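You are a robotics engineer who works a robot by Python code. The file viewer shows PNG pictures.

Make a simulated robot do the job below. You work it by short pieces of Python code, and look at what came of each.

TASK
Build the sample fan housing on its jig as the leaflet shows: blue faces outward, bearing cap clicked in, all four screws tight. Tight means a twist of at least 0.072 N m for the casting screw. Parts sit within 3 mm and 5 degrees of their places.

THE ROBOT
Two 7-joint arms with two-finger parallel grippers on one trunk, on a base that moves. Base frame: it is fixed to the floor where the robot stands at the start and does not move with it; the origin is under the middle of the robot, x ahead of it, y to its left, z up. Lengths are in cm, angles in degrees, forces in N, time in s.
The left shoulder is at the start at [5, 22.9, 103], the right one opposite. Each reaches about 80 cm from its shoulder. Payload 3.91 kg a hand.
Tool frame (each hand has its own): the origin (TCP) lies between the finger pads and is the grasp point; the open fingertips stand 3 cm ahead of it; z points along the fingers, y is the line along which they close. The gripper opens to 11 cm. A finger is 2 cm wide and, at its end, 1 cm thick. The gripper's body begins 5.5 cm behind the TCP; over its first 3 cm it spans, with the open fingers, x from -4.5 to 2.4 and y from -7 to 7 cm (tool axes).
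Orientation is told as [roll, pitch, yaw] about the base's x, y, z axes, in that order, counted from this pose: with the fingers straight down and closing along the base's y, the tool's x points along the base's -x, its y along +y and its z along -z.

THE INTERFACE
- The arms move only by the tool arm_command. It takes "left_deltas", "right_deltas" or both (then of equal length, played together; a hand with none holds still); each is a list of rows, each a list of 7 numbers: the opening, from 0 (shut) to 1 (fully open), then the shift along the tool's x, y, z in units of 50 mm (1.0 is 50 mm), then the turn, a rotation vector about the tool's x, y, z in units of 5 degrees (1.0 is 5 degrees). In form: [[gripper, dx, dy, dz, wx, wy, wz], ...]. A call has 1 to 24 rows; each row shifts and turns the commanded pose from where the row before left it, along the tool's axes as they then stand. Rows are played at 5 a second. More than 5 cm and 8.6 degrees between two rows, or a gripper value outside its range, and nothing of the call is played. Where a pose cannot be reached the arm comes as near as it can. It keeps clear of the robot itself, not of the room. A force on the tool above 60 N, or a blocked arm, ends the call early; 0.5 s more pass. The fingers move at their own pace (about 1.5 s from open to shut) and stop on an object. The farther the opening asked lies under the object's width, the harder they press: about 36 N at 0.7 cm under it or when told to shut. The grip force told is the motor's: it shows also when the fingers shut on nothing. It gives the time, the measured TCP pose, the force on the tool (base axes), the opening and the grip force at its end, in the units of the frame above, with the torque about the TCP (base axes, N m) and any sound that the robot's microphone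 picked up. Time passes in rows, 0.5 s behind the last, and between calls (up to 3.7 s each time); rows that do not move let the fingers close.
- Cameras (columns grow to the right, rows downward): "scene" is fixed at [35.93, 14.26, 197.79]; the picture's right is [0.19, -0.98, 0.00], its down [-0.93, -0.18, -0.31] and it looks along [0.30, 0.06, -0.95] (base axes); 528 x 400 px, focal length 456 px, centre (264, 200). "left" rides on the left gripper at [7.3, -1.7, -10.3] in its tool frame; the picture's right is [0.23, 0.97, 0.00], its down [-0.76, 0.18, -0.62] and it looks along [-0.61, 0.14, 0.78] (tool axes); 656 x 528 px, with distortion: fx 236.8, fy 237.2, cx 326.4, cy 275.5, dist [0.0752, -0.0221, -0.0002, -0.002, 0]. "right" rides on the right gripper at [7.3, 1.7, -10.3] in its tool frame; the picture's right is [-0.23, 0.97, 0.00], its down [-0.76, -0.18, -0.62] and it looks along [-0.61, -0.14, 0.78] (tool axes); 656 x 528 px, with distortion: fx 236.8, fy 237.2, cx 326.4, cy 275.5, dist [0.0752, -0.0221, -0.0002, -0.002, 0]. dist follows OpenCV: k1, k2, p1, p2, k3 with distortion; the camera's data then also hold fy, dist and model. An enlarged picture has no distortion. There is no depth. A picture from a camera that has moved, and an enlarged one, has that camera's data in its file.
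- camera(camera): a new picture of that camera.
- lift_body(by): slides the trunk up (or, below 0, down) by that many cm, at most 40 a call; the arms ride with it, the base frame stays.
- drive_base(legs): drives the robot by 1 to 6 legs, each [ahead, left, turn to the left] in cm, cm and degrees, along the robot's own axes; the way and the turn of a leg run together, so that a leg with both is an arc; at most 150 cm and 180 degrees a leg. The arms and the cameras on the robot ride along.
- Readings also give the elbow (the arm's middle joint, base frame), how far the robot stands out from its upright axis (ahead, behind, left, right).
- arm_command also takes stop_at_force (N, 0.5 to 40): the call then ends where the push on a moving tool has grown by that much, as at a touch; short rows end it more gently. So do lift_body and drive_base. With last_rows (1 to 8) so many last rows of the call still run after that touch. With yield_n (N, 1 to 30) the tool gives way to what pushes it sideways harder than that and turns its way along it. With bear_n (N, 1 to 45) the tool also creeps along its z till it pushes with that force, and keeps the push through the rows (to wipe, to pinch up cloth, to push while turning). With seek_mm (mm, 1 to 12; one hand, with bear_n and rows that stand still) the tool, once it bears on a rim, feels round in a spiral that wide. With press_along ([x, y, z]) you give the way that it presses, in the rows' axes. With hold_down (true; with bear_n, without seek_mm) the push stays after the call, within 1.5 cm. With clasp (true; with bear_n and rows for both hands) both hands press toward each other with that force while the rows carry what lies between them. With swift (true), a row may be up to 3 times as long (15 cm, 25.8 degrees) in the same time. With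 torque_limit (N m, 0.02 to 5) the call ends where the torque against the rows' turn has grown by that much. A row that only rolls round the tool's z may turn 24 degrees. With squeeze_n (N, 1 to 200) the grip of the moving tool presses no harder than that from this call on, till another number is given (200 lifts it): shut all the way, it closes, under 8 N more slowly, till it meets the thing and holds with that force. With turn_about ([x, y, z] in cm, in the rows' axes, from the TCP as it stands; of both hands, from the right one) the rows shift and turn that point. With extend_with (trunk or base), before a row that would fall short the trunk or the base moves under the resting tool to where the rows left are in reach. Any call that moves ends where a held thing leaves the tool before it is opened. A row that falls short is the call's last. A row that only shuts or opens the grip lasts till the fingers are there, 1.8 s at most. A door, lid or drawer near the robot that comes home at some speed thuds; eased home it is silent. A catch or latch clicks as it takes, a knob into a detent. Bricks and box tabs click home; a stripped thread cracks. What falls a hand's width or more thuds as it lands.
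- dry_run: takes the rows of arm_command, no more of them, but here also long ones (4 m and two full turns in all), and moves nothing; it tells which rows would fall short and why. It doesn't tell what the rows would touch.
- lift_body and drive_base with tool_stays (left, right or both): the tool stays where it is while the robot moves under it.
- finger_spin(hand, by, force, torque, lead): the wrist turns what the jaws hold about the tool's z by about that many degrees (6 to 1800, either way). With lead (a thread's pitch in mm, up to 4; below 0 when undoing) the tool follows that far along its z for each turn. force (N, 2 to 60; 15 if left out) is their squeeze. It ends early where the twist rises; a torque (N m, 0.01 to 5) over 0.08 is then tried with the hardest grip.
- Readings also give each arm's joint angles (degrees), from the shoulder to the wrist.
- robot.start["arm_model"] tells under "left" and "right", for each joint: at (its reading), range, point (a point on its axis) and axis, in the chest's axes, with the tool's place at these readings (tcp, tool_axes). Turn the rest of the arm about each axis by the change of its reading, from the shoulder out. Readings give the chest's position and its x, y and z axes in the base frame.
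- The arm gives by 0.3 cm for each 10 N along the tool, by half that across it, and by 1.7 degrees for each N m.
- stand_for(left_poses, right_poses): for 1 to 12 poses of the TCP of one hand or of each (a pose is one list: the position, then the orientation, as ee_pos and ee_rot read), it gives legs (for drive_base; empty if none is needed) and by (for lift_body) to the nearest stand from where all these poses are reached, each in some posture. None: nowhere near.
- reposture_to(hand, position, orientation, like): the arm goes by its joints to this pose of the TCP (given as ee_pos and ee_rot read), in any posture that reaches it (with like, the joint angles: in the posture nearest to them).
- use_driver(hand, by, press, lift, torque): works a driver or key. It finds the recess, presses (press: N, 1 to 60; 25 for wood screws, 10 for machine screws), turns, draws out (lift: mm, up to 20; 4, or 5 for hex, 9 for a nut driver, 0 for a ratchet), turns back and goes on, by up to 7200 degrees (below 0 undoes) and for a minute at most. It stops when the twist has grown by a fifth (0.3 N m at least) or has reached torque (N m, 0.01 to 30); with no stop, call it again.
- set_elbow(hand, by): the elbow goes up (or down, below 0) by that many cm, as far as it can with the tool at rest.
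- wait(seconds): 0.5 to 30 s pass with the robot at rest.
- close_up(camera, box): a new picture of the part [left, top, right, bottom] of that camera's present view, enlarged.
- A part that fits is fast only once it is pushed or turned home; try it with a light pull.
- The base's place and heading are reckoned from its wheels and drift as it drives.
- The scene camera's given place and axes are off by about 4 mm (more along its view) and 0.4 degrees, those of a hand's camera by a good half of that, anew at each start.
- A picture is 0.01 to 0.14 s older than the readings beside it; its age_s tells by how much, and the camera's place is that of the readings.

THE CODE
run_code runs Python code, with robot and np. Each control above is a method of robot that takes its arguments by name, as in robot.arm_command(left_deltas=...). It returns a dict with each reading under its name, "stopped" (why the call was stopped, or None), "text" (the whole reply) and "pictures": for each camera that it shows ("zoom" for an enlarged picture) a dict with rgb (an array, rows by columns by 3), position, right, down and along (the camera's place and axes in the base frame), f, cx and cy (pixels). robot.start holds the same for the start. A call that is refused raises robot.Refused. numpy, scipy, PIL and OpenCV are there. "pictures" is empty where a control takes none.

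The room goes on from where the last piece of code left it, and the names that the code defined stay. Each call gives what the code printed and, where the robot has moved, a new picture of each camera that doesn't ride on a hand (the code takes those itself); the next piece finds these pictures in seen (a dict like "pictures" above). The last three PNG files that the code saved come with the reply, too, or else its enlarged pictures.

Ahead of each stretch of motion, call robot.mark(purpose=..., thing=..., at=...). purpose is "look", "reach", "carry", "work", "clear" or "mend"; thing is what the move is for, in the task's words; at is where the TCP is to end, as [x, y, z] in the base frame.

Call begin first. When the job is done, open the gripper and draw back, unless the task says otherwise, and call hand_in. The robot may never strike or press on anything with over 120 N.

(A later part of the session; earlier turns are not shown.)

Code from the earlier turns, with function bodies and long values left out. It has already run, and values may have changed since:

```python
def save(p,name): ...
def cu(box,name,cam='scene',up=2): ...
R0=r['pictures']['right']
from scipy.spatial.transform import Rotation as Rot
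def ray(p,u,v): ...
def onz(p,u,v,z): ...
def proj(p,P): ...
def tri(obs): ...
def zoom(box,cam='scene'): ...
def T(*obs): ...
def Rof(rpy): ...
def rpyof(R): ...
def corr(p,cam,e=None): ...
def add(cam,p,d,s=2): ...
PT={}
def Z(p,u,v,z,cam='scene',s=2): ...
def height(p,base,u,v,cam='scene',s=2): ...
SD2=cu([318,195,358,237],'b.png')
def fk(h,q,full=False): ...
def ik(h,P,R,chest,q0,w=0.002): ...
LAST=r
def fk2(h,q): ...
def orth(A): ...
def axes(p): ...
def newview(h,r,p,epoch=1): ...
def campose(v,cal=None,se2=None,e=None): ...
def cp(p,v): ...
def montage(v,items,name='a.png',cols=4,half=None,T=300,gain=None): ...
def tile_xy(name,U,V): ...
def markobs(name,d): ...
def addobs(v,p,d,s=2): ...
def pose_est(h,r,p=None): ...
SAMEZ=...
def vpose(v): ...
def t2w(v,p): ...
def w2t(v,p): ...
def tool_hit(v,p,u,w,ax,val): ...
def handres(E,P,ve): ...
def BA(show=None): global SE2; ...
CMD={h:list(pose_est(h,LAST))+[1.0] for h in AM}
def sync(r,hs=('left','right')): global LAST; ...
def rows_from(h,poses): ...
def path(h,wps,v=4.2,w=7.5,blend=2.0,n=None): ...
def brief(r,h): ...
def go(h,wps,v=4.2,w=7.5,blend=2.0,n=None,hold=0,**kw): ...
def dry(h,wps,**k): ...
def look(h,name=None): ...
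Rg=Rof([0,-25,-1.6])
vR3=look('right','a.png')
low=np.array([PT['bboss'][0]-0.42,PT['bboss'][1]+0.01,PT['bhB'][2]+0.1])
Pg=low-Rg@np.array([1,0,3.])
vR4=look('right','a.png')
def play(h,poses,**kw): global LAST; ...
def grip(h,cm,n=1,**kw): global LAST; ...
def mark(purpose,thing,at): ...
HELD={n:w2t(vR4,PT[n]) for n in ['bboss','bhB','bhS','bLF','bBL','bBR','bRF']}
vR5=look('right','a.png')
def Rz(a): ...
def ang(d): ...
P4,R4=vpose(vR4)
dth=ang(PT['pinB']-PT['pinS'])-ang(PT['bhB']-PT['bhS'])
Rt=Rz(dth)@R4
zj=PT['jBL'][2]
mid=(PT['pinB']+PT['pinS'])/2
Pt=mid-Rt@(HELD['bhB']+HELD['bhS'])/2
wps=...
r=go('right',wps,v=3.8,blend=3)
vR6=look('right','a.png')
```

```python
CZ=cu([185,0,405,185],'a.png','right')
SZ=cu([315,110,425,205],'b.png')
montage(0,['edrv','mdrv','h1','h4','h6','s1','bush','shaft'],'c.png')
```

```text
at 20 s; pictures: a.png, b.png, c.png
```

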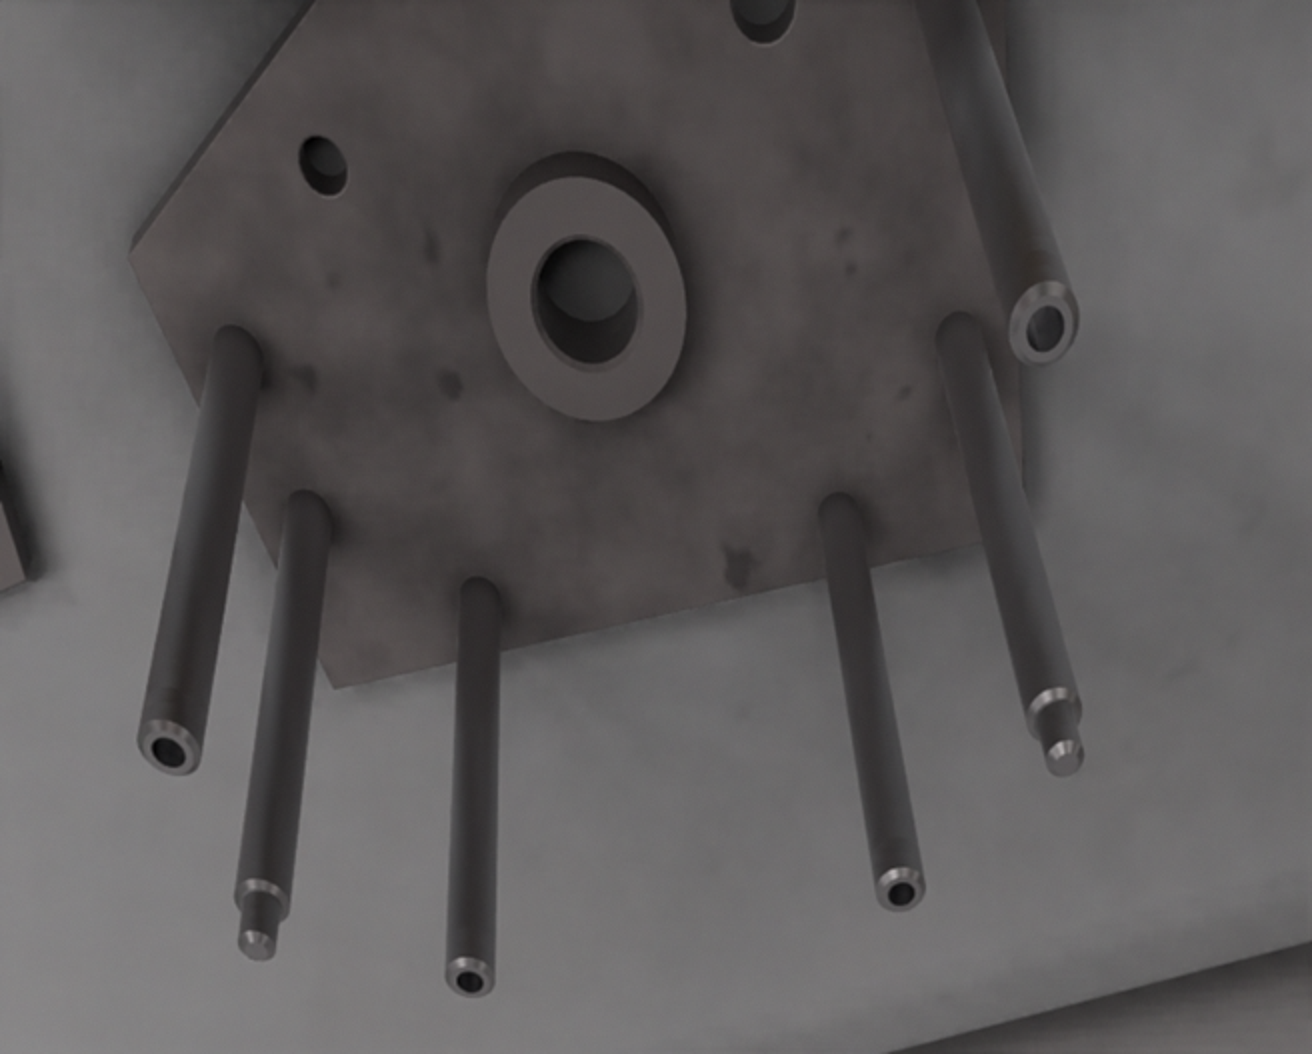

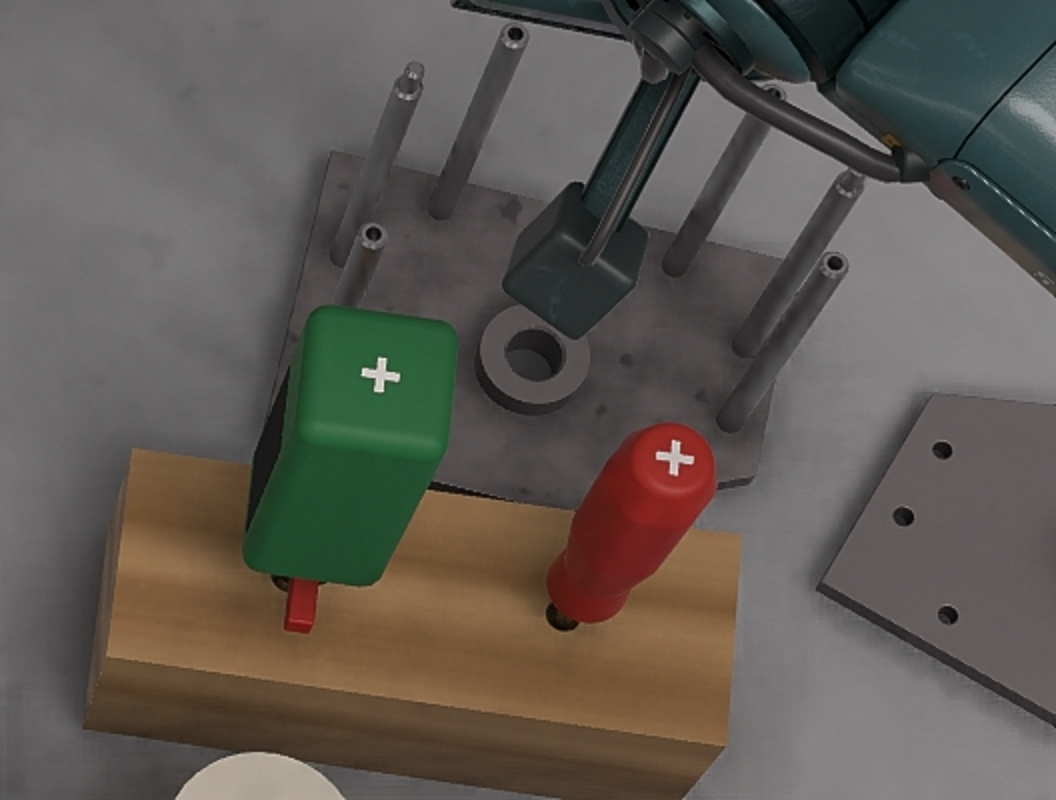

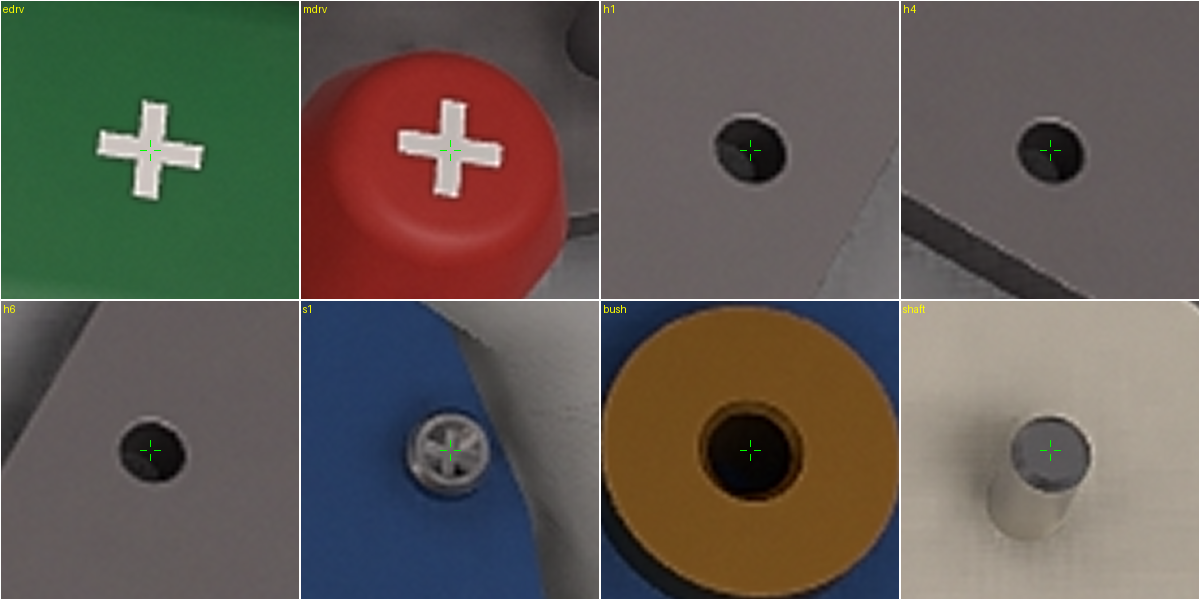

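```python
o1=dict(cLF=(1045,327),cBL=(902,892),cBR=(470,981),cRF=(168,751),cboss=(587.5,302.5),chS=(324,166),cLB=(1065,762),cRB=(256,949))
o2=dict(cLF=(373,234),cBL=(515,34),cRF=(835,263),cboss=(535,355))
addobs(vR6,CZ,o1); addobs(0,SZ,o2)
for n,(u,w) in o1.items(): PT[n]=onz(cp(CZ,vR6),u/2,w/2,dict(cboss=81.71,chS=80.71,cLB=93.8,cRB=93.8).get(n,92.7))
SAMEZ[5]+=['chS']; SAMEZ[6]+=['cLF','cBL','cBR','cRF']; SAMEZ.append(['bboss','cboss','tboss']); SAMEZ.append(['cLB','cRB'])
addobs(0,SZ,dict(cLB=(415,69)))
BA(['cLF','cBL','cBR','cRF','cboss','chS','cLB','cRB','bboss','bLF'])
yaw0=ang(PT['bBL']-PT['bBR'])-90; yaw1=ang(PT['cBL']-PT['cBR'])-90; print(yaw0,yaw1)
for n in ['LF','BL','BR','RF','hS','hB','LB','RB']:
    print(n,Rz(-yaw0)@(PT['b'+n]-PT['bboss']) if 'b'+n in PT else None,Rz(-yaw1)@(PT['c'+n]-PT['cboss']) if 'c'+n in PT else None)
yawT=ang(PT['h2']-PT['h4'])-90; print(yawT)
for n in ['h3','h1','h2','h4','h5','h6']: print(n,Rz(-yawT)@(PT[n]-PT['tboss']))
Rg=Rof([0,0,yaw1]); Pg=(PT['cBL']+PT['cBR'])/2-[0,0,2.5]; print(Pg)
dry('right',[(Pg+[-1,0,12],Rg,10.6),(Pg+[0,0,7],Rg,10.6),(Pg,Rg,10.6),(Pg+[0,0,14],Rg,0),(Pg+[-2,1,24],Rg,0),([84,12,115],Rg,0),([74.1,22.9,105],Rg,0),([74.1,22.9,92],Rg,0)])
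```

```text
cost 29.7 n 133 {'scene': array([-0.142,  0.066, -0.388,  0.242, -0.396, -0.065]), 'left': array([-0.102, -0.144, -0.535, -0.108, -0.161, -0.236]), 'right': array([ 0.074, -0.086,  0.567, -0.173,  0.044, -0.033])} [-0.505 -0.146 -0.008] sd [0.012 0.039 0.066 0.051 0.036 0.038 0.012 0.038 0.063 0.05  0.04  0.035]
outliers []
cLF [89.754  2.818 92.711] [0.06 0.03 0.07]
cBL [97.316 -0.555 92.711] [0.07 0.04 0.07]
cBR [96.713 -8.56  92.711] [0.07 0.05 0.07]
cRF [ 91.405 -10.965  92.712] [0.06 0.04 0.07]
cboss [92.104 -4.178 81.72 ] [0.06 0.04 0.08]
chS [89.448 -7.987 80.734] [0.06 0.05 0.07]
cLB [95.005  2.412 93.706] [0.18 0.04 0.26]
cRB [ 94.255 -11.227  93.706] [0.18 0.15 0.26]
bboss [105.184 -10.684  81.722] [0.07 0.03 0.08]
bLF [102.489  -3.795  92.707] [0.06 0.02 0.07]
-1.5482224523959331 -4.3061489998004845
LF [-2.88   6.813 10.985] [-2.869  6.8   10.991]
BL [ 4.917  4.005 10.99 ] [ 4.925  4.004 10.991]
BR [ 4.917 -3.992 10.992] [ 4.925 -4.023 10.991]
RF [-0.209 -6.796 10.989] [-0.187 -6.82  10.992]
hS [-2.369 -4.005 -0.988] [-2.363 -3.997 -0.986]
hB [-2.98   4.005 -0.987] None
LB None [ 2.397  6.789 11.986]
RB None [ 2.674 -6.867 11.986]
-201.99767428030583
h3 [-2.912  6.784 -0.983]
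h1 [ 2.294  6.776 -0.985]
h2 [ 4.884  3.977 -0.983]
h4 [ 4.884 -4.039 -0.984]
h5 [ 2.59  -6.85  -0.984]
h6 [-0.213 -6.852 -0.984]
[97.015 -4.558 90.211]
27 rows: every row is in reach
at 20 s; pictures: scene
```

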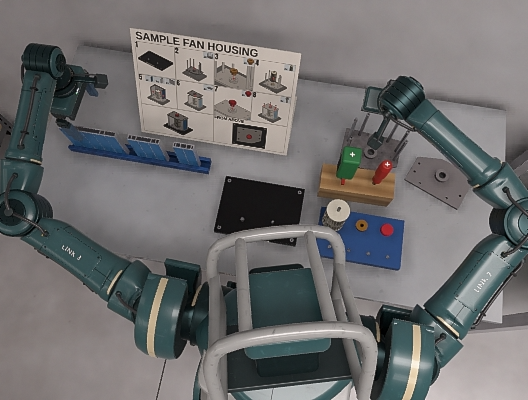

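```python
CM={k:np.array(v,float) for k,v in dict(LF=(-2.88,6.8,11),LB=(2.32,6.8,12),BL=(4.92,4,11),BR=(4.92,-4,11),RB=(2.6,-6.8,12),RF=(-0.2,-6.8,11),hB=(-2.98,4,-1),hS=(-2.37,-4,-1),boss=(0,0,0)).items()}
Rg=Rof([0,-8,yaw1]); Pg=(PT['cBL']+PT['cBR'])/2+[0.15,0,-2.5]
mark("mend","base casting",Pg)
r=go('right',[(Pg+[-1,0,11],Rg,10.2),(Pg+[0,0,7],Rg,10.2)],v=2.2,w=4,hold=1)
vR7=look('right','a.png')
montage(vR7,['cBL','cBR','cRF','cLF',('cboss',PT['cboss'],2.6),'chS','cLB','cRB'],'c.png',gain=0.7)
```

```text
t 22.4 right P [97.21 -4.47 97.3 ] rpy [-0.08 -7.97 -4.11] F [1.5, 0.6, 0.1] T [-0.01, -0.01, -0.04] w 10.14 gf 0.0 q [96.2, 18.8, -94.0, 53.1, -89.0, 85.7, -142.1] chest [33.98, 12.06, 111.82] stop None ["right joints allow a turn about the tool's z of: [310.0, -30.0]"]
   aim [97.16 -4.56 97.21] rows 11
at 22 s; pictures: scene, a.png, c.png
```

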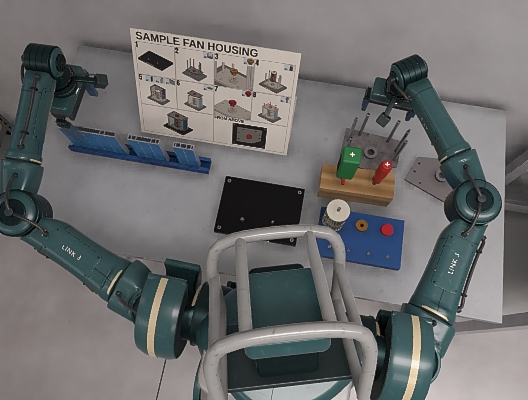

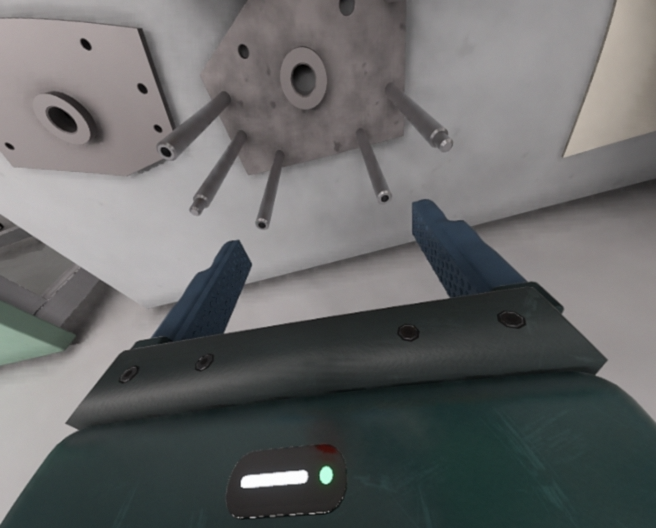

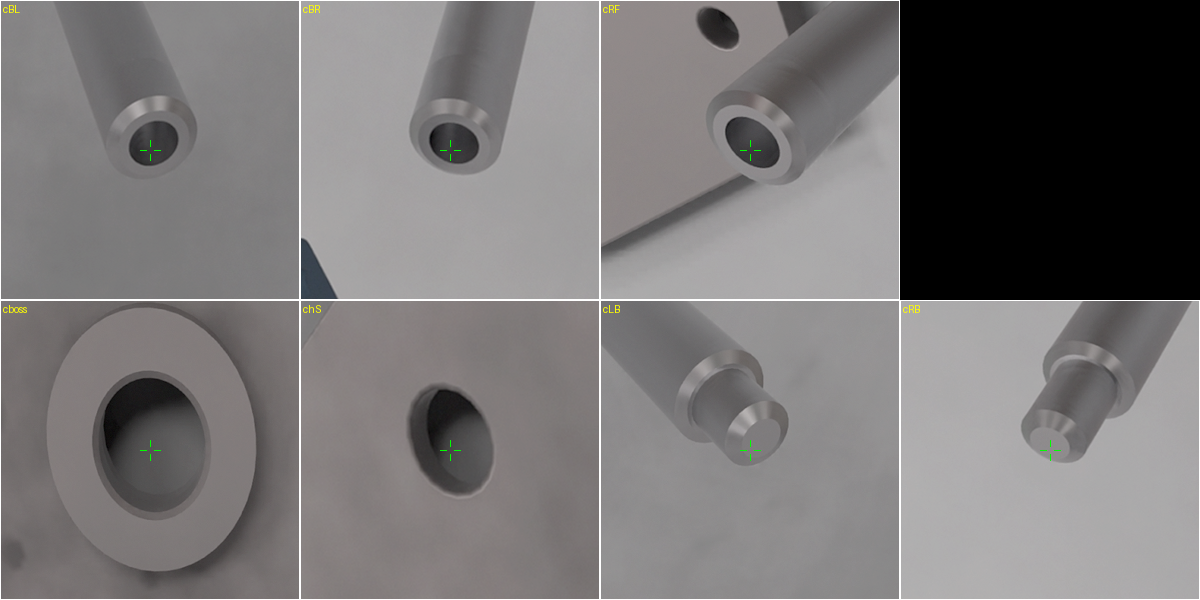

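```python
markobs('c.png',dict(cBL=(153.5,143.5),cBR=(454,143),cRF=(752,142.5),cboss=(151.5,446.5),chS=(451,441),cLB=(763,436),cRB=(1049.5,443)))
BA(['cBL','cBR','cLB','cRB','cboss','pinB','pinS','jBL'])
for n in ['LB','RB']: print(n,Rz(-yaw1)@(PT['c'+n]-PT['cboss']))
Pg=(PT['cBL']+PT['cBR'])/2+[0.1,-0.05,-2.5]; Rg=Rof([0,-8,yaw1-0.15])
r=go('right',[(Pg,Rg,9.8)],v=1.8,hold=1)
if max(np.abs(r['right_force']))<5:
    r=grip('right',0)
    vR8=look('right','a.png')
    HELD={n:w2t(vR8,PT['cboss']+Rz(yaw1)@CM[n]) for n in CM}
    mark("carry","base casting",[74.3,22.9,91.8])
    r=go('right',[(CMD['right'][0]+[0,0,4],None,None)],v=1.5)
    vR9=look('right','b.png')
    for v in (vR8,vR9): print(proj(cp(R0,v),t2w(v,HELD['boss'])))
    montage(vR9,[(n,t2w(vR9,HELD[n]),s) for n,s in [('boss',2.8),('hB',1.5),('hS',1.5)]],'c.png',cols=3,T=400,gain=0.7)
```

```text
cost 32.3 n 140 {'scene': array([-0.136,  0.071, -0.379,  0.24 , -0.399, -0.061]), 'left': array([-0.102, -0.135, -0.547, -0.1  , -0.162, -0.232]), 'right': array([ 0.073, -0.076,  0.555, -0.163,  0.047, -0.03 ])} [-0.5   -0.138 -0.008] sd [0.011 0.038 0.064 0.051 0.035 0.037 0.012 0.038 0.061 0.048 0.04  0.035]
outliers []
cBL [97.293 -0.543 92.723] [0.05 0.03 0.07]
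cBR [96.687 -8.526 92.724] [0.06 0.04 0.07]
cLB [94.865  2.437 93.879] [0.06 0.03 0.09]
cRB [ 94.149 -11.112  93.874] [0.06 0.05 0.09]
cboss [92.09  -4.164 81.732] [0.05 0.03 0.07]
pinB [66.213 26.81  82.688] [0.04 0.03 0.08]
pinS [66.912 18.825 82.695] [0.04 0.03 0.08]
jBL [76.442 32.653 81.566] [0.04 0.03 0.08]
LB [ 2.272  6.791 12.147]
RB [ 2.575 -6.773 12.142]
t 24.2 right P [97.08 -4.63 90.2 ] rpy [-0.2  -7.94 -4.2 ] F [-0.7, 0.1, -1.1] T [0.04, -0.02, -0.01] w 9.83 gf 0.0 q [89.8, 19.5, -95.9, 54.4, -91.9, 78.9, -140.8] chest [33.98, 12.06, 111.82] stop None ["right joints allow a turn about the tool's z of: [310.0, -30.0]"]
   aim [97.09 -4.58 90.22] rows 8
t 25.3 right P [97.06 -4.6  90.19] rpy [-0.13 -7.94 -4.17] F [-0.4, 0.5, 0.1] T [-0.02, 0.0, -0.03] w 8.9 gf 35.9 q [89.8, 19.5, -95.9, 54.5, -91.9, 78.9, -140.8] chest [33.98, 12.06, 111.82] stop None ["right joints allow a turn about the tool's z of: [310.0, -30.0]"]
t 26.8 right P [97.25 -4.65 94.23] rpy [-0.07 -8.33 -4.16] F [-0.6, 0.0, -5.1] T [-0.02, -0.2, 0.01] w 8.9 gf 36.0 q [93.4, 19.7, -94.6, 54.7, -90.7, 82.5, -141.0] chest [34.01, 12.04, 111.82] stop None ["right joints allow a turn about the tool's z of: [310.0, -30.0]"]
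   aim [97.09 -4.58 94.22] rows 6
[301.807 105.486]
[301.807 105.486]
at 27 s; pictures: scene, a.png, b.png, c.png
```

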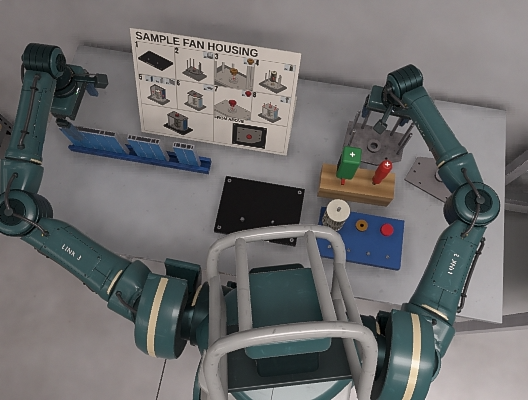

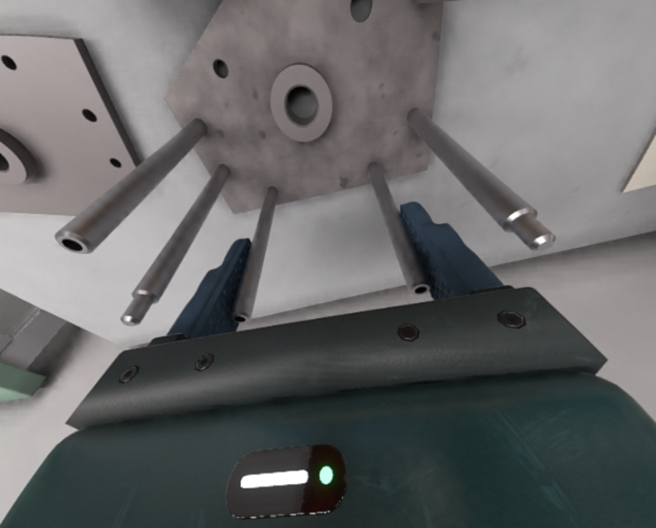

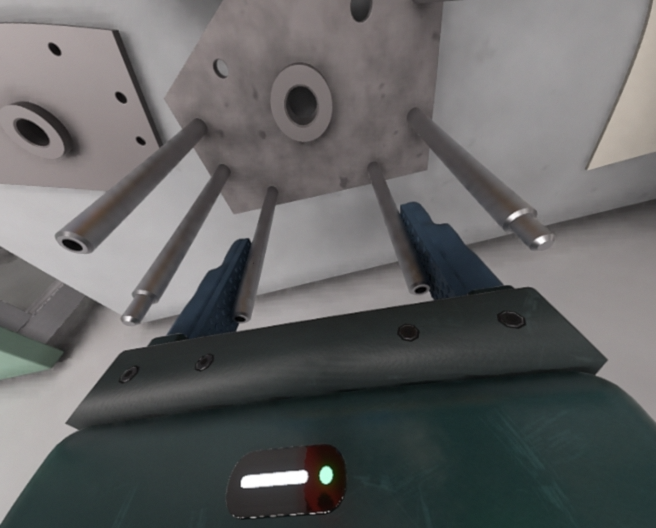

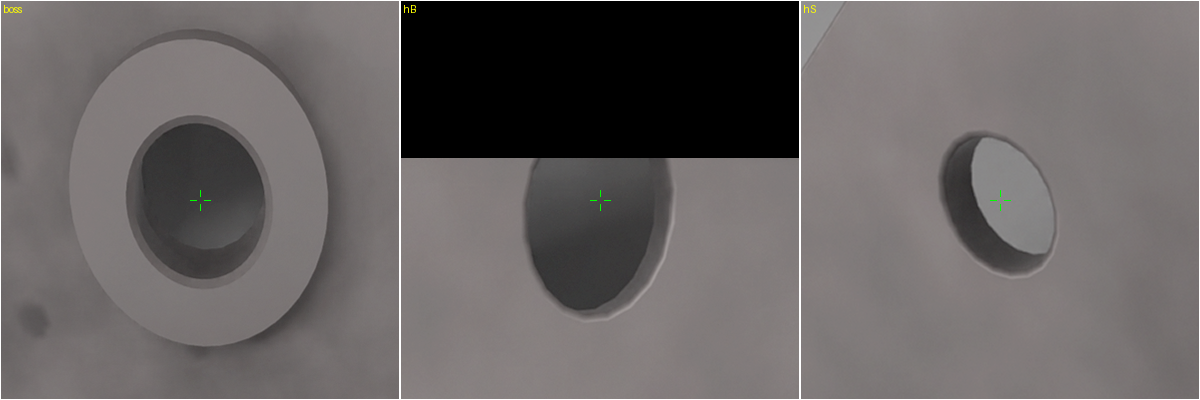

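```python
CM['LB']=np.array([2.3,6.8,12.15]); CM['RB']=np.array([2.6,-6.8,12.15])
P8,R8=vpose(vR8)
dth=ang(PT['pinB']-PT['pinS'])-ang(R8@(HELD['hB']-HELD['hS'])); Rt=Rz(dth)@R8
zj=PT['jBL'][2]; mid=(PT['pinB']+PT['pinS'])/2; mid[2]=zj+0.8
Pt=mid-Rt@(HELD['hB']+HELD['hS'])/2; print(dth,Pt,rpyof(Rt),Pt+Rt@HELD['boss'])
Rc=Rof(rpyof(Rt)+[0.1,0.3,-0.15])
wps=[([96,-3.5,112],None,None),([93,0,116],None,None),([84,12,116],Rc,None),([76,21,111.5],Rc,None),(Pt+[0,0,10],Rc,None),(Pt+[0,0,1.9],Rc,None)]
dry('right',wps,v=2.9,blend=2.5)
r=go('right',wps,v=2.9,blend=2.5)
vR10=look('right','a.png')
montage(vR10,[(n,t2w(vR10,HELD[n]),s) for n,s in [('boss',2.8),('hB',1.5),('hS',1.5),('RF',1.2),('LB',1.2),('BL',1.2)]]+['jBL','jBR'],'c.png',gain=0.7)
print([t2w(vR10,HELD[n]) for n in ('hB','hS')],PT['pinB'],PT['pinS'])
```

```text
4.953462506070082 [74.267 22.876 91.802] [-0.141 -7.99   0.763] [69.237 22.848 83.366]
27 rows: every row is in reach
t 33.1 right P [74.26 22.96 93.45] rpy [ 0.02 -7.53  0.36] F [0.0, -1.2, -5.1] T [-0.01, -0.18, -0.01] w 8.9 gf 36.3 q [98.8, -4.3, -98.2, 86.6, -88.3, 81.6, -90.3] chest [34.0, 12.06, 111.86] stop None ["right joints allow a turn about the tool's z of: [260.0, -80.0]"]
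   aim [74.27 22.88 93.7 ] rows 27
[array([66.137, 26.969, 84.09 ]), array([66.791, 18.972, 84.068])] [66.213 26.81  82.688] [66.912 18.825 82.695]
at 33 s; pictures: scene, a.png, c.png
```

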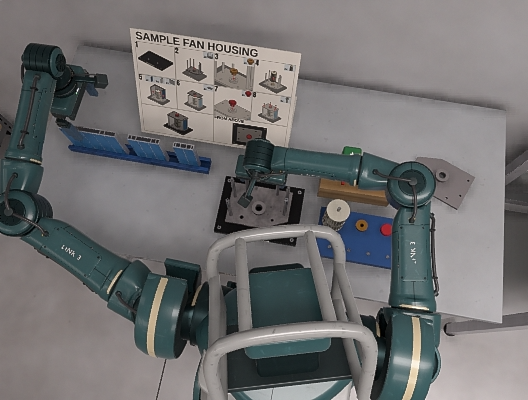

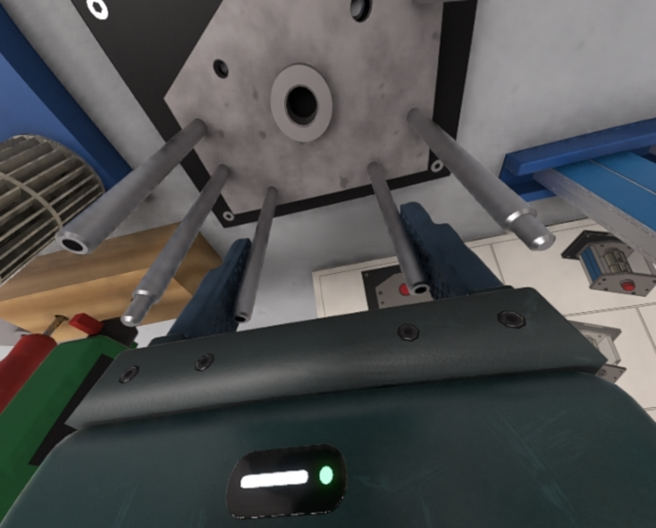

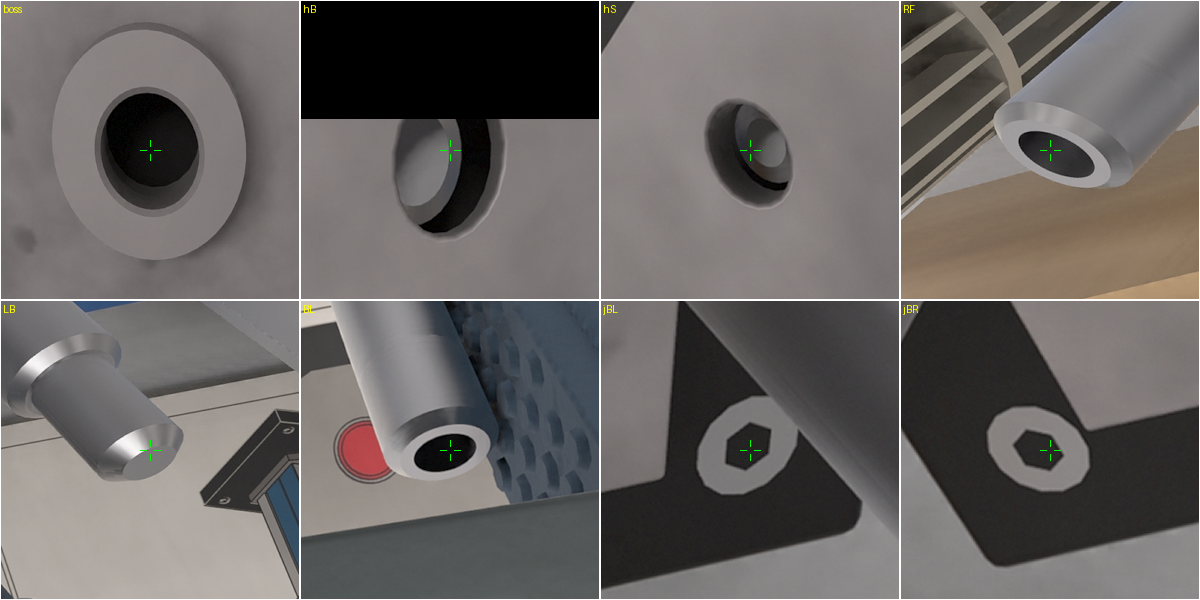

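```python
def tile_onz(name,U,V,z):
    v,x,y,_=tile_xy(name,U,V); o,A=campose(v); d=A@[x,y,1]; return o+d*(z-o[2])/d[2]
markobs('c.png',dict(jBL=(748.5,446),jBR=(1038,449.5),pinS=(767,143)))
BA(['pinB','pinS','jBL','jBR'])
hB,hS=[t2w(vR10,HELD[n]) for n in ('hB','hS')]
print(hB,hS); print(tile_onz('c.png',749,153.5,hS[2]),tile_onz('c.png',767,143,PT['pinS'][2]),tile_onz('c.png',449,155,hB[2]),tile_onz('c.png',421,158,PT['pinS'][2]))
print(vpose(vR10)[0],rpyof(vpose(vR10)[1]))
```

```text
cost 35.6 n 143 {'scene': array([-0.118,  0.085, -0.38 ,  0.24 , -0.414, -0.073]), 'left': array([-0.102, -0.128, -0.548, -0.078, -0.156, -0.242]), 'right': array([ 0.069, -0.072,  0.555, -0.154,  0.067, -0.034])} [-0.491 -0.159 -0.008] sd [0.011 0.038 0.063 0.05  0.035 0.037 0.011 0.038 0.06  0.048 0.039 0.034]
outliers []
pinB [66.195 26.792 82.718] [0.04 0.03 0.08]
pinS [66.895 18.812 82.726] [0.04 0.03 0.08]
jBL [76.416 32.64  81.602] [0.04 0.03 0.08]
jBR [76.666 13.236 81.604] [0.04 0.03 0.08]
[66.194 27.005 84.043] [66.848 19.009 84.021]
[66.872 18.984 84.021] [66.893 18.812 82.726] [66.225 26.991 84.043] [66.194 26.864 82.726]
[74.296 22.999 93.409] [-0.01  -7.56   0.411]
at 33 s; pictures: none, as the robot has not moved
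```

```python
P0,R0c=CMD['right'][:2]
r=go('right',[(P0+[0,-0.15,-0.25],Rz(0.2)@R0c,None),(P0+[0,-0.15,-1.95],None,None)],v=0.3,blend=0,stop_at_force=7)
vR11=look('right')
print([t2w(vR11,HELD[n]) for n in ('hB','hS','boss')])
montage(vR11,[(n,t2w(vR11,HELD[n]),s) for n,s in [('boss',2.8),('hB',1.5),('hS',1.5),('RF',1.2),('LB',1.2),('BL',1.2)]]+['jBL','jBR'],'c.png',gain=0.7)
```

```text
t 35.2 right P [74.25 22.81 91.84] rpy [-0.08 -7.94  0.84] F [-0.3, 2.2, -1.5] T [-0.06, -0.18, 0.02] w 8.9 gf 35.8 q [97.4, -4.3, -99.7, 86.9, -89.9, 80.2, -90.0] chest [33.97, 12.07, 111.87] stop None ["right joints allow a turn about the tool's z of: [260.0, -80.0]"]
   aim [74.27 22.73 91.75] rows 10
[array([66.164, 26.779, 82.407]), array([66.872, 18.787, 82.402]), array([69.194, 22.815, 83.401])]
at 35 s; pictures: scene, c.png
```

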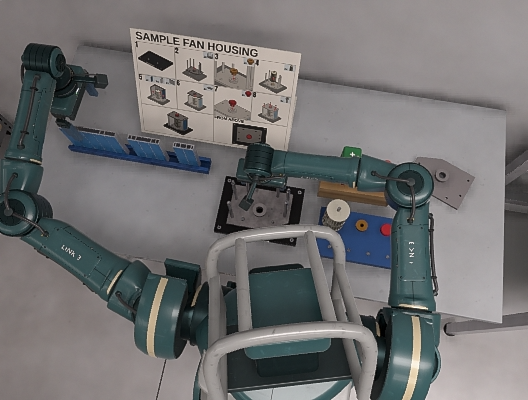

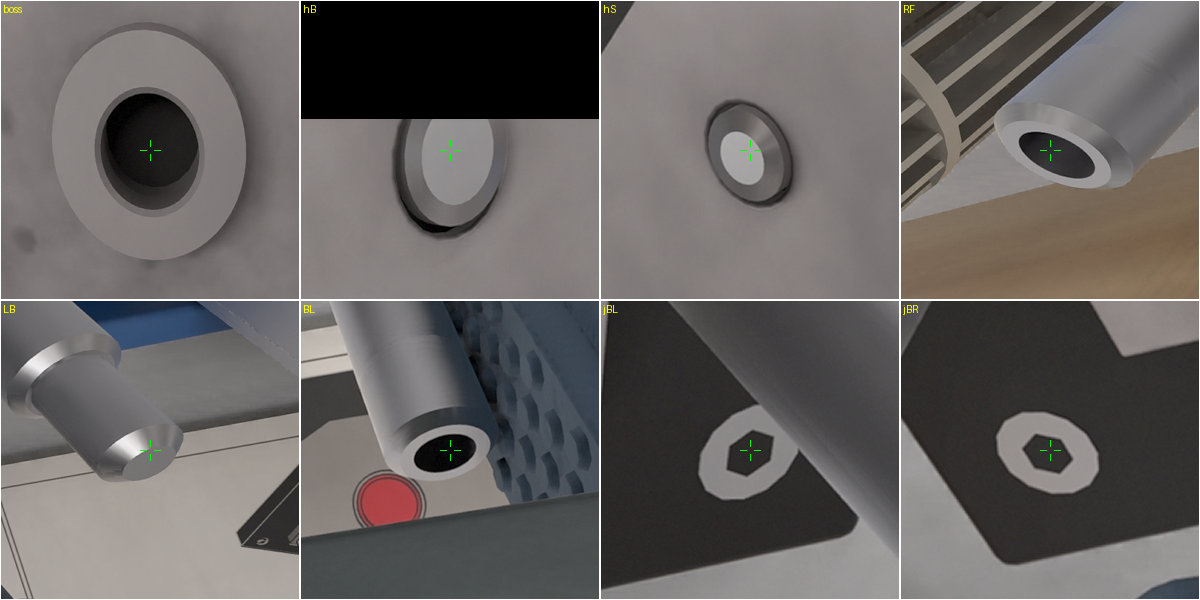

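```python
markobs('c.png',dict(jBL=(750,453),jBR=(1047.5,453),pinS=(742,158),pinB=(457.5,157)))
mark("clear","base casting",CMD['right'][0]+[0,0,9])
r=grip('right',10)
P0=CMD['right'][0]; b=PT['bush']; Rb=Rof([0,0,-105])
mark("reach","bush",[b[0],b[1],85.6])
wps=[(P0+[0,0,9.5],None,10),([73,17,104],[0,-4,-15],9),([70.5,-2,103.5],[0,0,-95],5),([b[0],b[1],100],Rb,4.8),([b[0],b[1],90],Rb,4.8)]
dry('right',wps,blend=1.5)
r=go('right',wps,blend=1.5)
vR12=look('right','a.png')
montage(vR12,[('bush',PT['bush'],2.2),('cap',PT['cap'],2.5),'s4','s3'],'b.png')
boss=np.array([69.2,22.83,83.4]); yawJ=0.7
for n in CM: PT['J'+n]=boss+Rz(yawJ)@CM[n]
montage(0,['JLF','JLB','JBL','JBR','JRB','JRF',('Jboss',PT['Jboss'],2.4),'JhS'],'c.png',gain=0.8)
```

```text
t 36.6 right P [74.27 22.82 91.84] rpy [-0.06 -7.81  0.84] F [-0.6, 0.5, 0.7] T [-0.03, 0.04, 0.01] w 10.01 gf 0.0 q [97.4, -4.4, -99.7, 86.8, -89.9, 80.3, -90.2] chest [33.98, 12.06, 111.87] stop None ["right joints allow a turn about the tool's z of: [260.0, -80.0]"]
22 rows: every row is in reach
t 41.5 right P [70.21 -4.07 90.  ] rpy [   0.27    0.01 -105.11] F [0.7, 0.0, 0.5] T [0.02, 0.0, -0.02] w 4.96 gf 0.1 q [101.7, 45.8, -108.9, 123.9, -89.2, 76.8, 1.3] chest [33.98, 12.06, 111.79] stop None ["right joints allow a turn about the tool's z of: [170.0, -170.0]"]
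   aim [70.19 -4.14 90.  ] rows 22
at 41 s; pictures: scene, a.png, b.png, c.png
```

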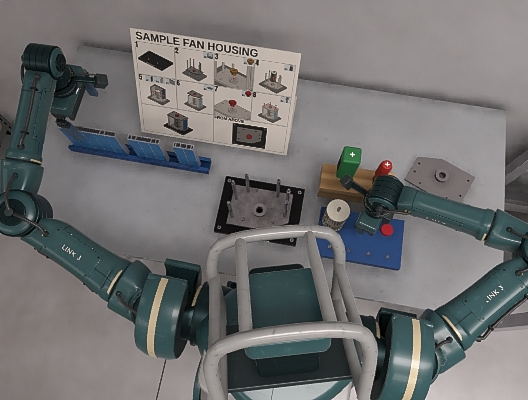

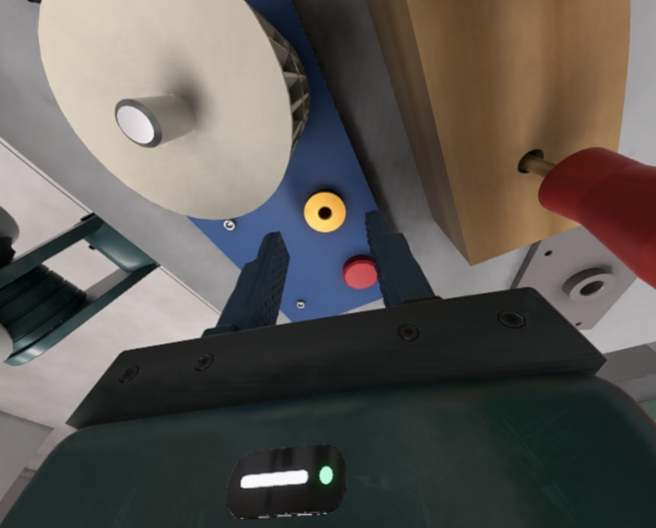

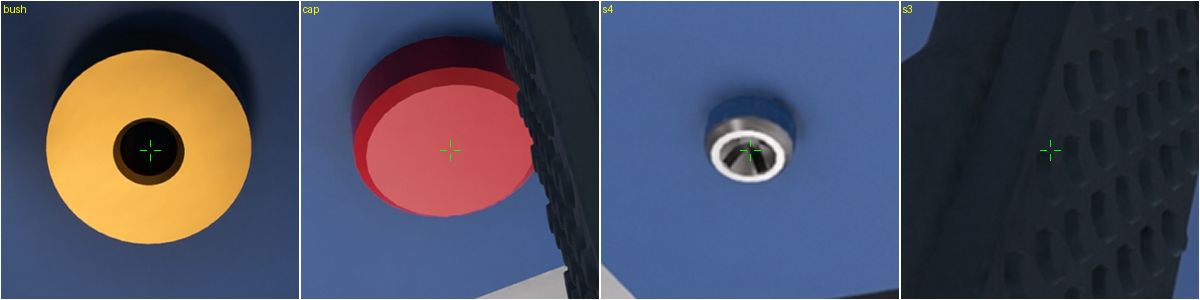

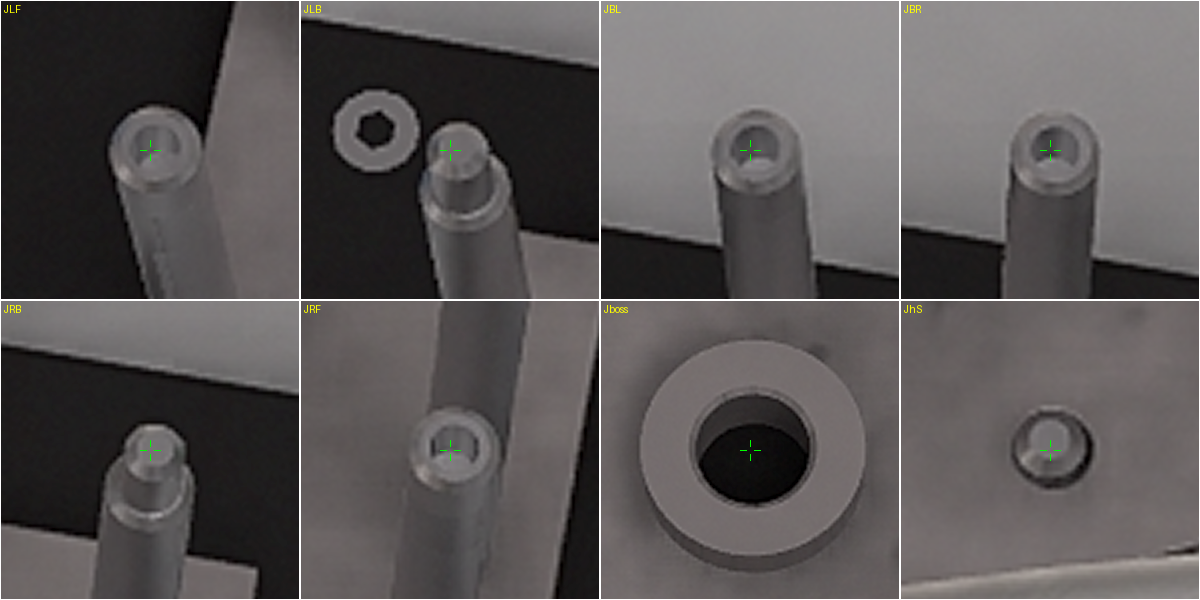

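```python
markobs('b.png',dict(bush=(148.7,152),s4=(749,154.5)))
markobs('c.png',dict(JLF=(155.5,145),JLB=(458,145),JBL=(756,147),JBR=(1055,149),JRB=(155,448),JRF=(455,446),Jboss=(753,447.5)))
def castres(E,P,ve):
    y=ang(P('JLF')+P('JLB')-P('JRF')-P('JRB'))-ang(CM['LF']+CM['LB']-CM['RF']-CM['RB']); c,s=np.cos(np.radians(y)),np.sin(np.radians(y)); Q=np.array([[c,-s,0],[s,c,0],[0,0,1]])
    return np.concatenate([(P('J'+n)-P('Jboss')-Q@CM[n])/0.025 for n in ['LF','LB','BL','BR','RB','RF']]+[[(P('Jboss')[2]-P('jBL')[2]-1.8)/0.03]])
EXTRA=[handres,castres]
PT['shaftb']=PT['shaft']-[0,0,1.8]
montage(vR12,[('shaft',PT['shaft'],1.0),('shaftb',PT['shaftb'],1.2),'s2'],'a.png',cols=3,T=400)
```

```text
at 41 s; pictures: a.png
```

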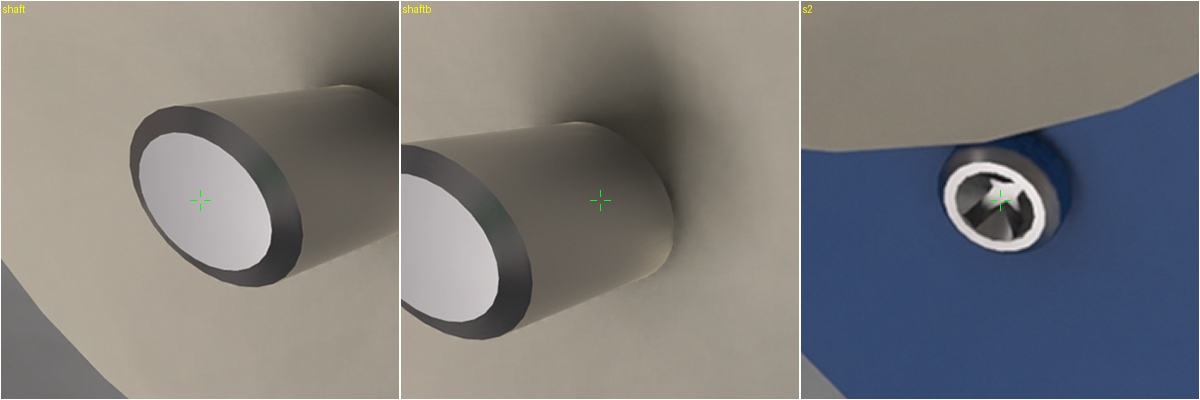

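```python
markobs('a.png',dict(shaft=(205,203),shaftb=(608,201),s2=(995,206))); addobs(0,SD2,dict(shaftb=(536,293)))
BA(['bush','shaft','shaftb','tFL','Jboss','JLF','JLB','JBL','JBR','JRB','JRF','cap'])
b=PT['bush']; zt=PT['tFL'][2]
err=vpose(vR12)[0]-CMD['right'][0]; print(err)
r=go('right',[([b[0],b[1]-0.03,zt+3.1],None,4.2)],v=1.2,hold=1)
if max(np.abs(r['right_force']))<5:
    r=grip('right',0)
    vR13=look('right','a.png')
    montage(vR13,[('bush',PT['bush'],2.2),'s4'],'b.png',cols=2,T=400)
```

```text
cost 39.8 n 160 {'scene': array([-0.143,  0.094, -0.385,  0.238, -0.405, -0.067]), 'left': array([-0.101, -0.122, -0.558, -0.064, -0.16 , -0.238]), 'right': array([ 0.067, -0.066,  0.545, -0.139,  0.076, -0.032])} [-0.478 -0.159 -0.008] sd [0.011 0.037 0.05  0.048 0.035 0.034 0.011 0.036 0.047 0.041 0.037 0.031]
outliers []
bush [70.178 -4.134 83.416] [0.03 0.04 0.1 ]
shaft [70.076  3.361 94.196] [0.03 0.02 0.07]
shaftb [70.084  3.359 92.347] [0.03 0.02 0.07]
tFL [60.55   6.747 82.56 ] [0.05 0.04 0.07]
Jboss [69.237 22.788 83.423] [0.03 0.03 0.07]
JLF [66.29  29.555 94.423] [0.04 0.03 0.07]
JLB [71.472 29.601 95.573] [0.04 0.03 0.07]
JBL [74.11  26.839 94.421] [0.04 0.03 0.07]
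JBR [74.189 18.843 94.42 ] [0.04 0.03 0.07]
JRB [71.905 16.018 95.573] [0.04 0.03 0.07]
JRF [69.115 15.988 94.426] [0.04 0.03 0.07]
cap [ 70.245 -10.627  83.68 ] [0.03 0.04 0.08]
[ 0.022  0.103 -0.046]
t 43.2 right P [70.19 -4.2  85.66] rpy [   0.15   -0.01 -105.1 ] F [-0.1, -1.5, 5.9] T [0.04, 0.17, -0.01] w 4.22 gf 0.1 q [96.2, 44.9, -111.7, 122.4, -95.7, 73.1, 2.1] chest [33.94, 12.06, 111.81] stop None ["right joints allow a turn about the tool's z of: [170.0, -170.0]"]
   aim [70.18 -4.16 85.66] rows 8
at 43 s; pictures: scene
```

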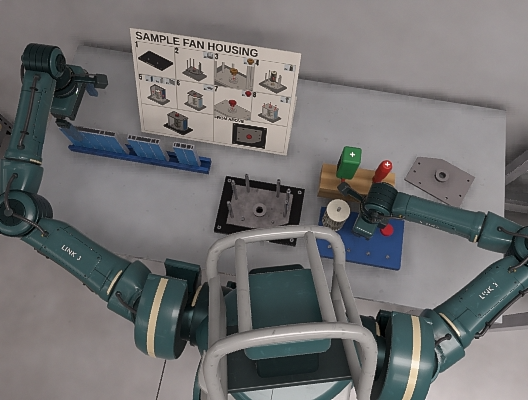

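```python
P0,Rc=CMD['right'][:2]
r=play('right',[(P0+[0,0,0.15],Rc,3.6/11),(P0+[0,0,0.15],Rc,0)])
vR13=look('right','a.png')
montage(vR13,[('bush',PT['bush'],2.2),'s4'],'b.png',cols=2,T=400)
```

```text
t 43.9 right P [70.19 -4.19 85.64] rpy [  -0.08    0.05 -105.11] F [1.0, -1.0, 1.0] T [-0.01, -0.02, 0.03] w 2.81 gf 35.8 q [96.2, 44.9, -111.7, 122.4, -95.6, 73.1, 2.1] chest [33.97, 12.06, 111.78] stop None ["right joints allow a turn about the tool's z of: [170.0, -170.0]"]
   aim [70.18 -4.16 85.81] rows 2
at 44 s; pictures: scene, a.png, b.png
```

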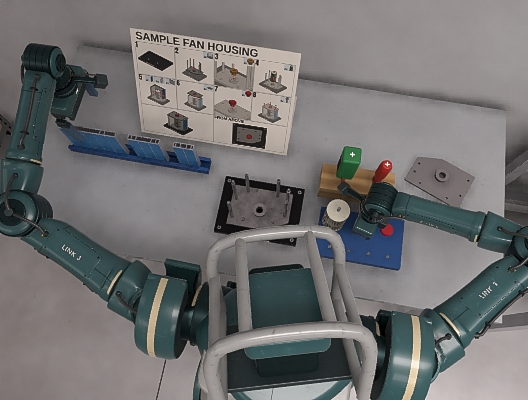

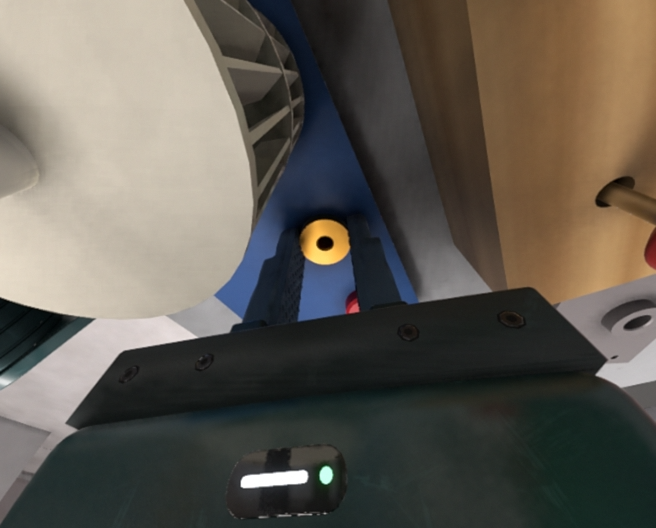

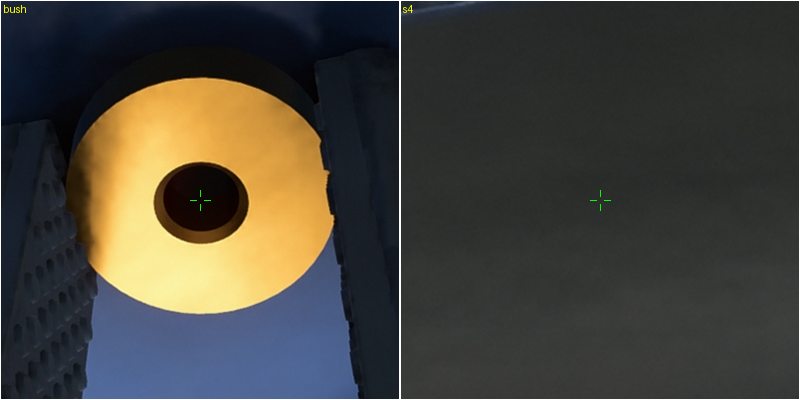

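```python
markobs('b.png',dict(bush=(201,204)))
hb=w2t(vR13,PT['bush']); print(hb)
Rt=Rof([0,0,0.7]); B=PT['Jboss']; Pt=B+[0,0,0.82]-Rt@hb; print(Pt)
mark("carry","bush",Pt)
P0=CMD['right'][0]
wps=[(P0+[0,0,9],None,None),([70,-3,101],[0,0,-90],None),([69.8,6,103.5],[0,0,-55],None),([69.3,20,103],[0,0,-8],None),([Pt[0],Pt[1],98],Rt,None),([Pt[0],Pt[1],91],Rt,None)]
dry('right',wps,v=3.6,blend=1.5)
r=go('right',wps,v=3.6,blend=1.5)
vR14=look('right','a.png')
montage(vR14,[('bush',t2w(vR14,hb),2.4),('Jboss',PT['Jboss'],2.6),'JLF','JLB','JRF','jBR','pinS','pinB'],'b.png',gain=0.75)
print(t2w(vR14,hb))
```

```text
[0.012 0.001 2.204]
[69.25  22.787 86.447]
22 rows: every row is in reach
t 48.8 right P [69.17 22.74 90.82] rpy [-0.15 -0.06  0.49] F [0.2, 0.5, -1.1] T [-0.02, 0.0, 0.01] w 2.83 gf 35.7 q [94.9, -4.0, -98.2, 91.7, -85.3, 81.4, -86.0] chest [33.98, 12.06, 111.81] stop None ["right joints allow a turn about the tool's z of: [260.0, -80.0]"]
   aim [69.25 22.79 91.  ] rows 22
[69.183 22.751 88.624]
at 49 s; pictures: scene, a.png, b.png
```

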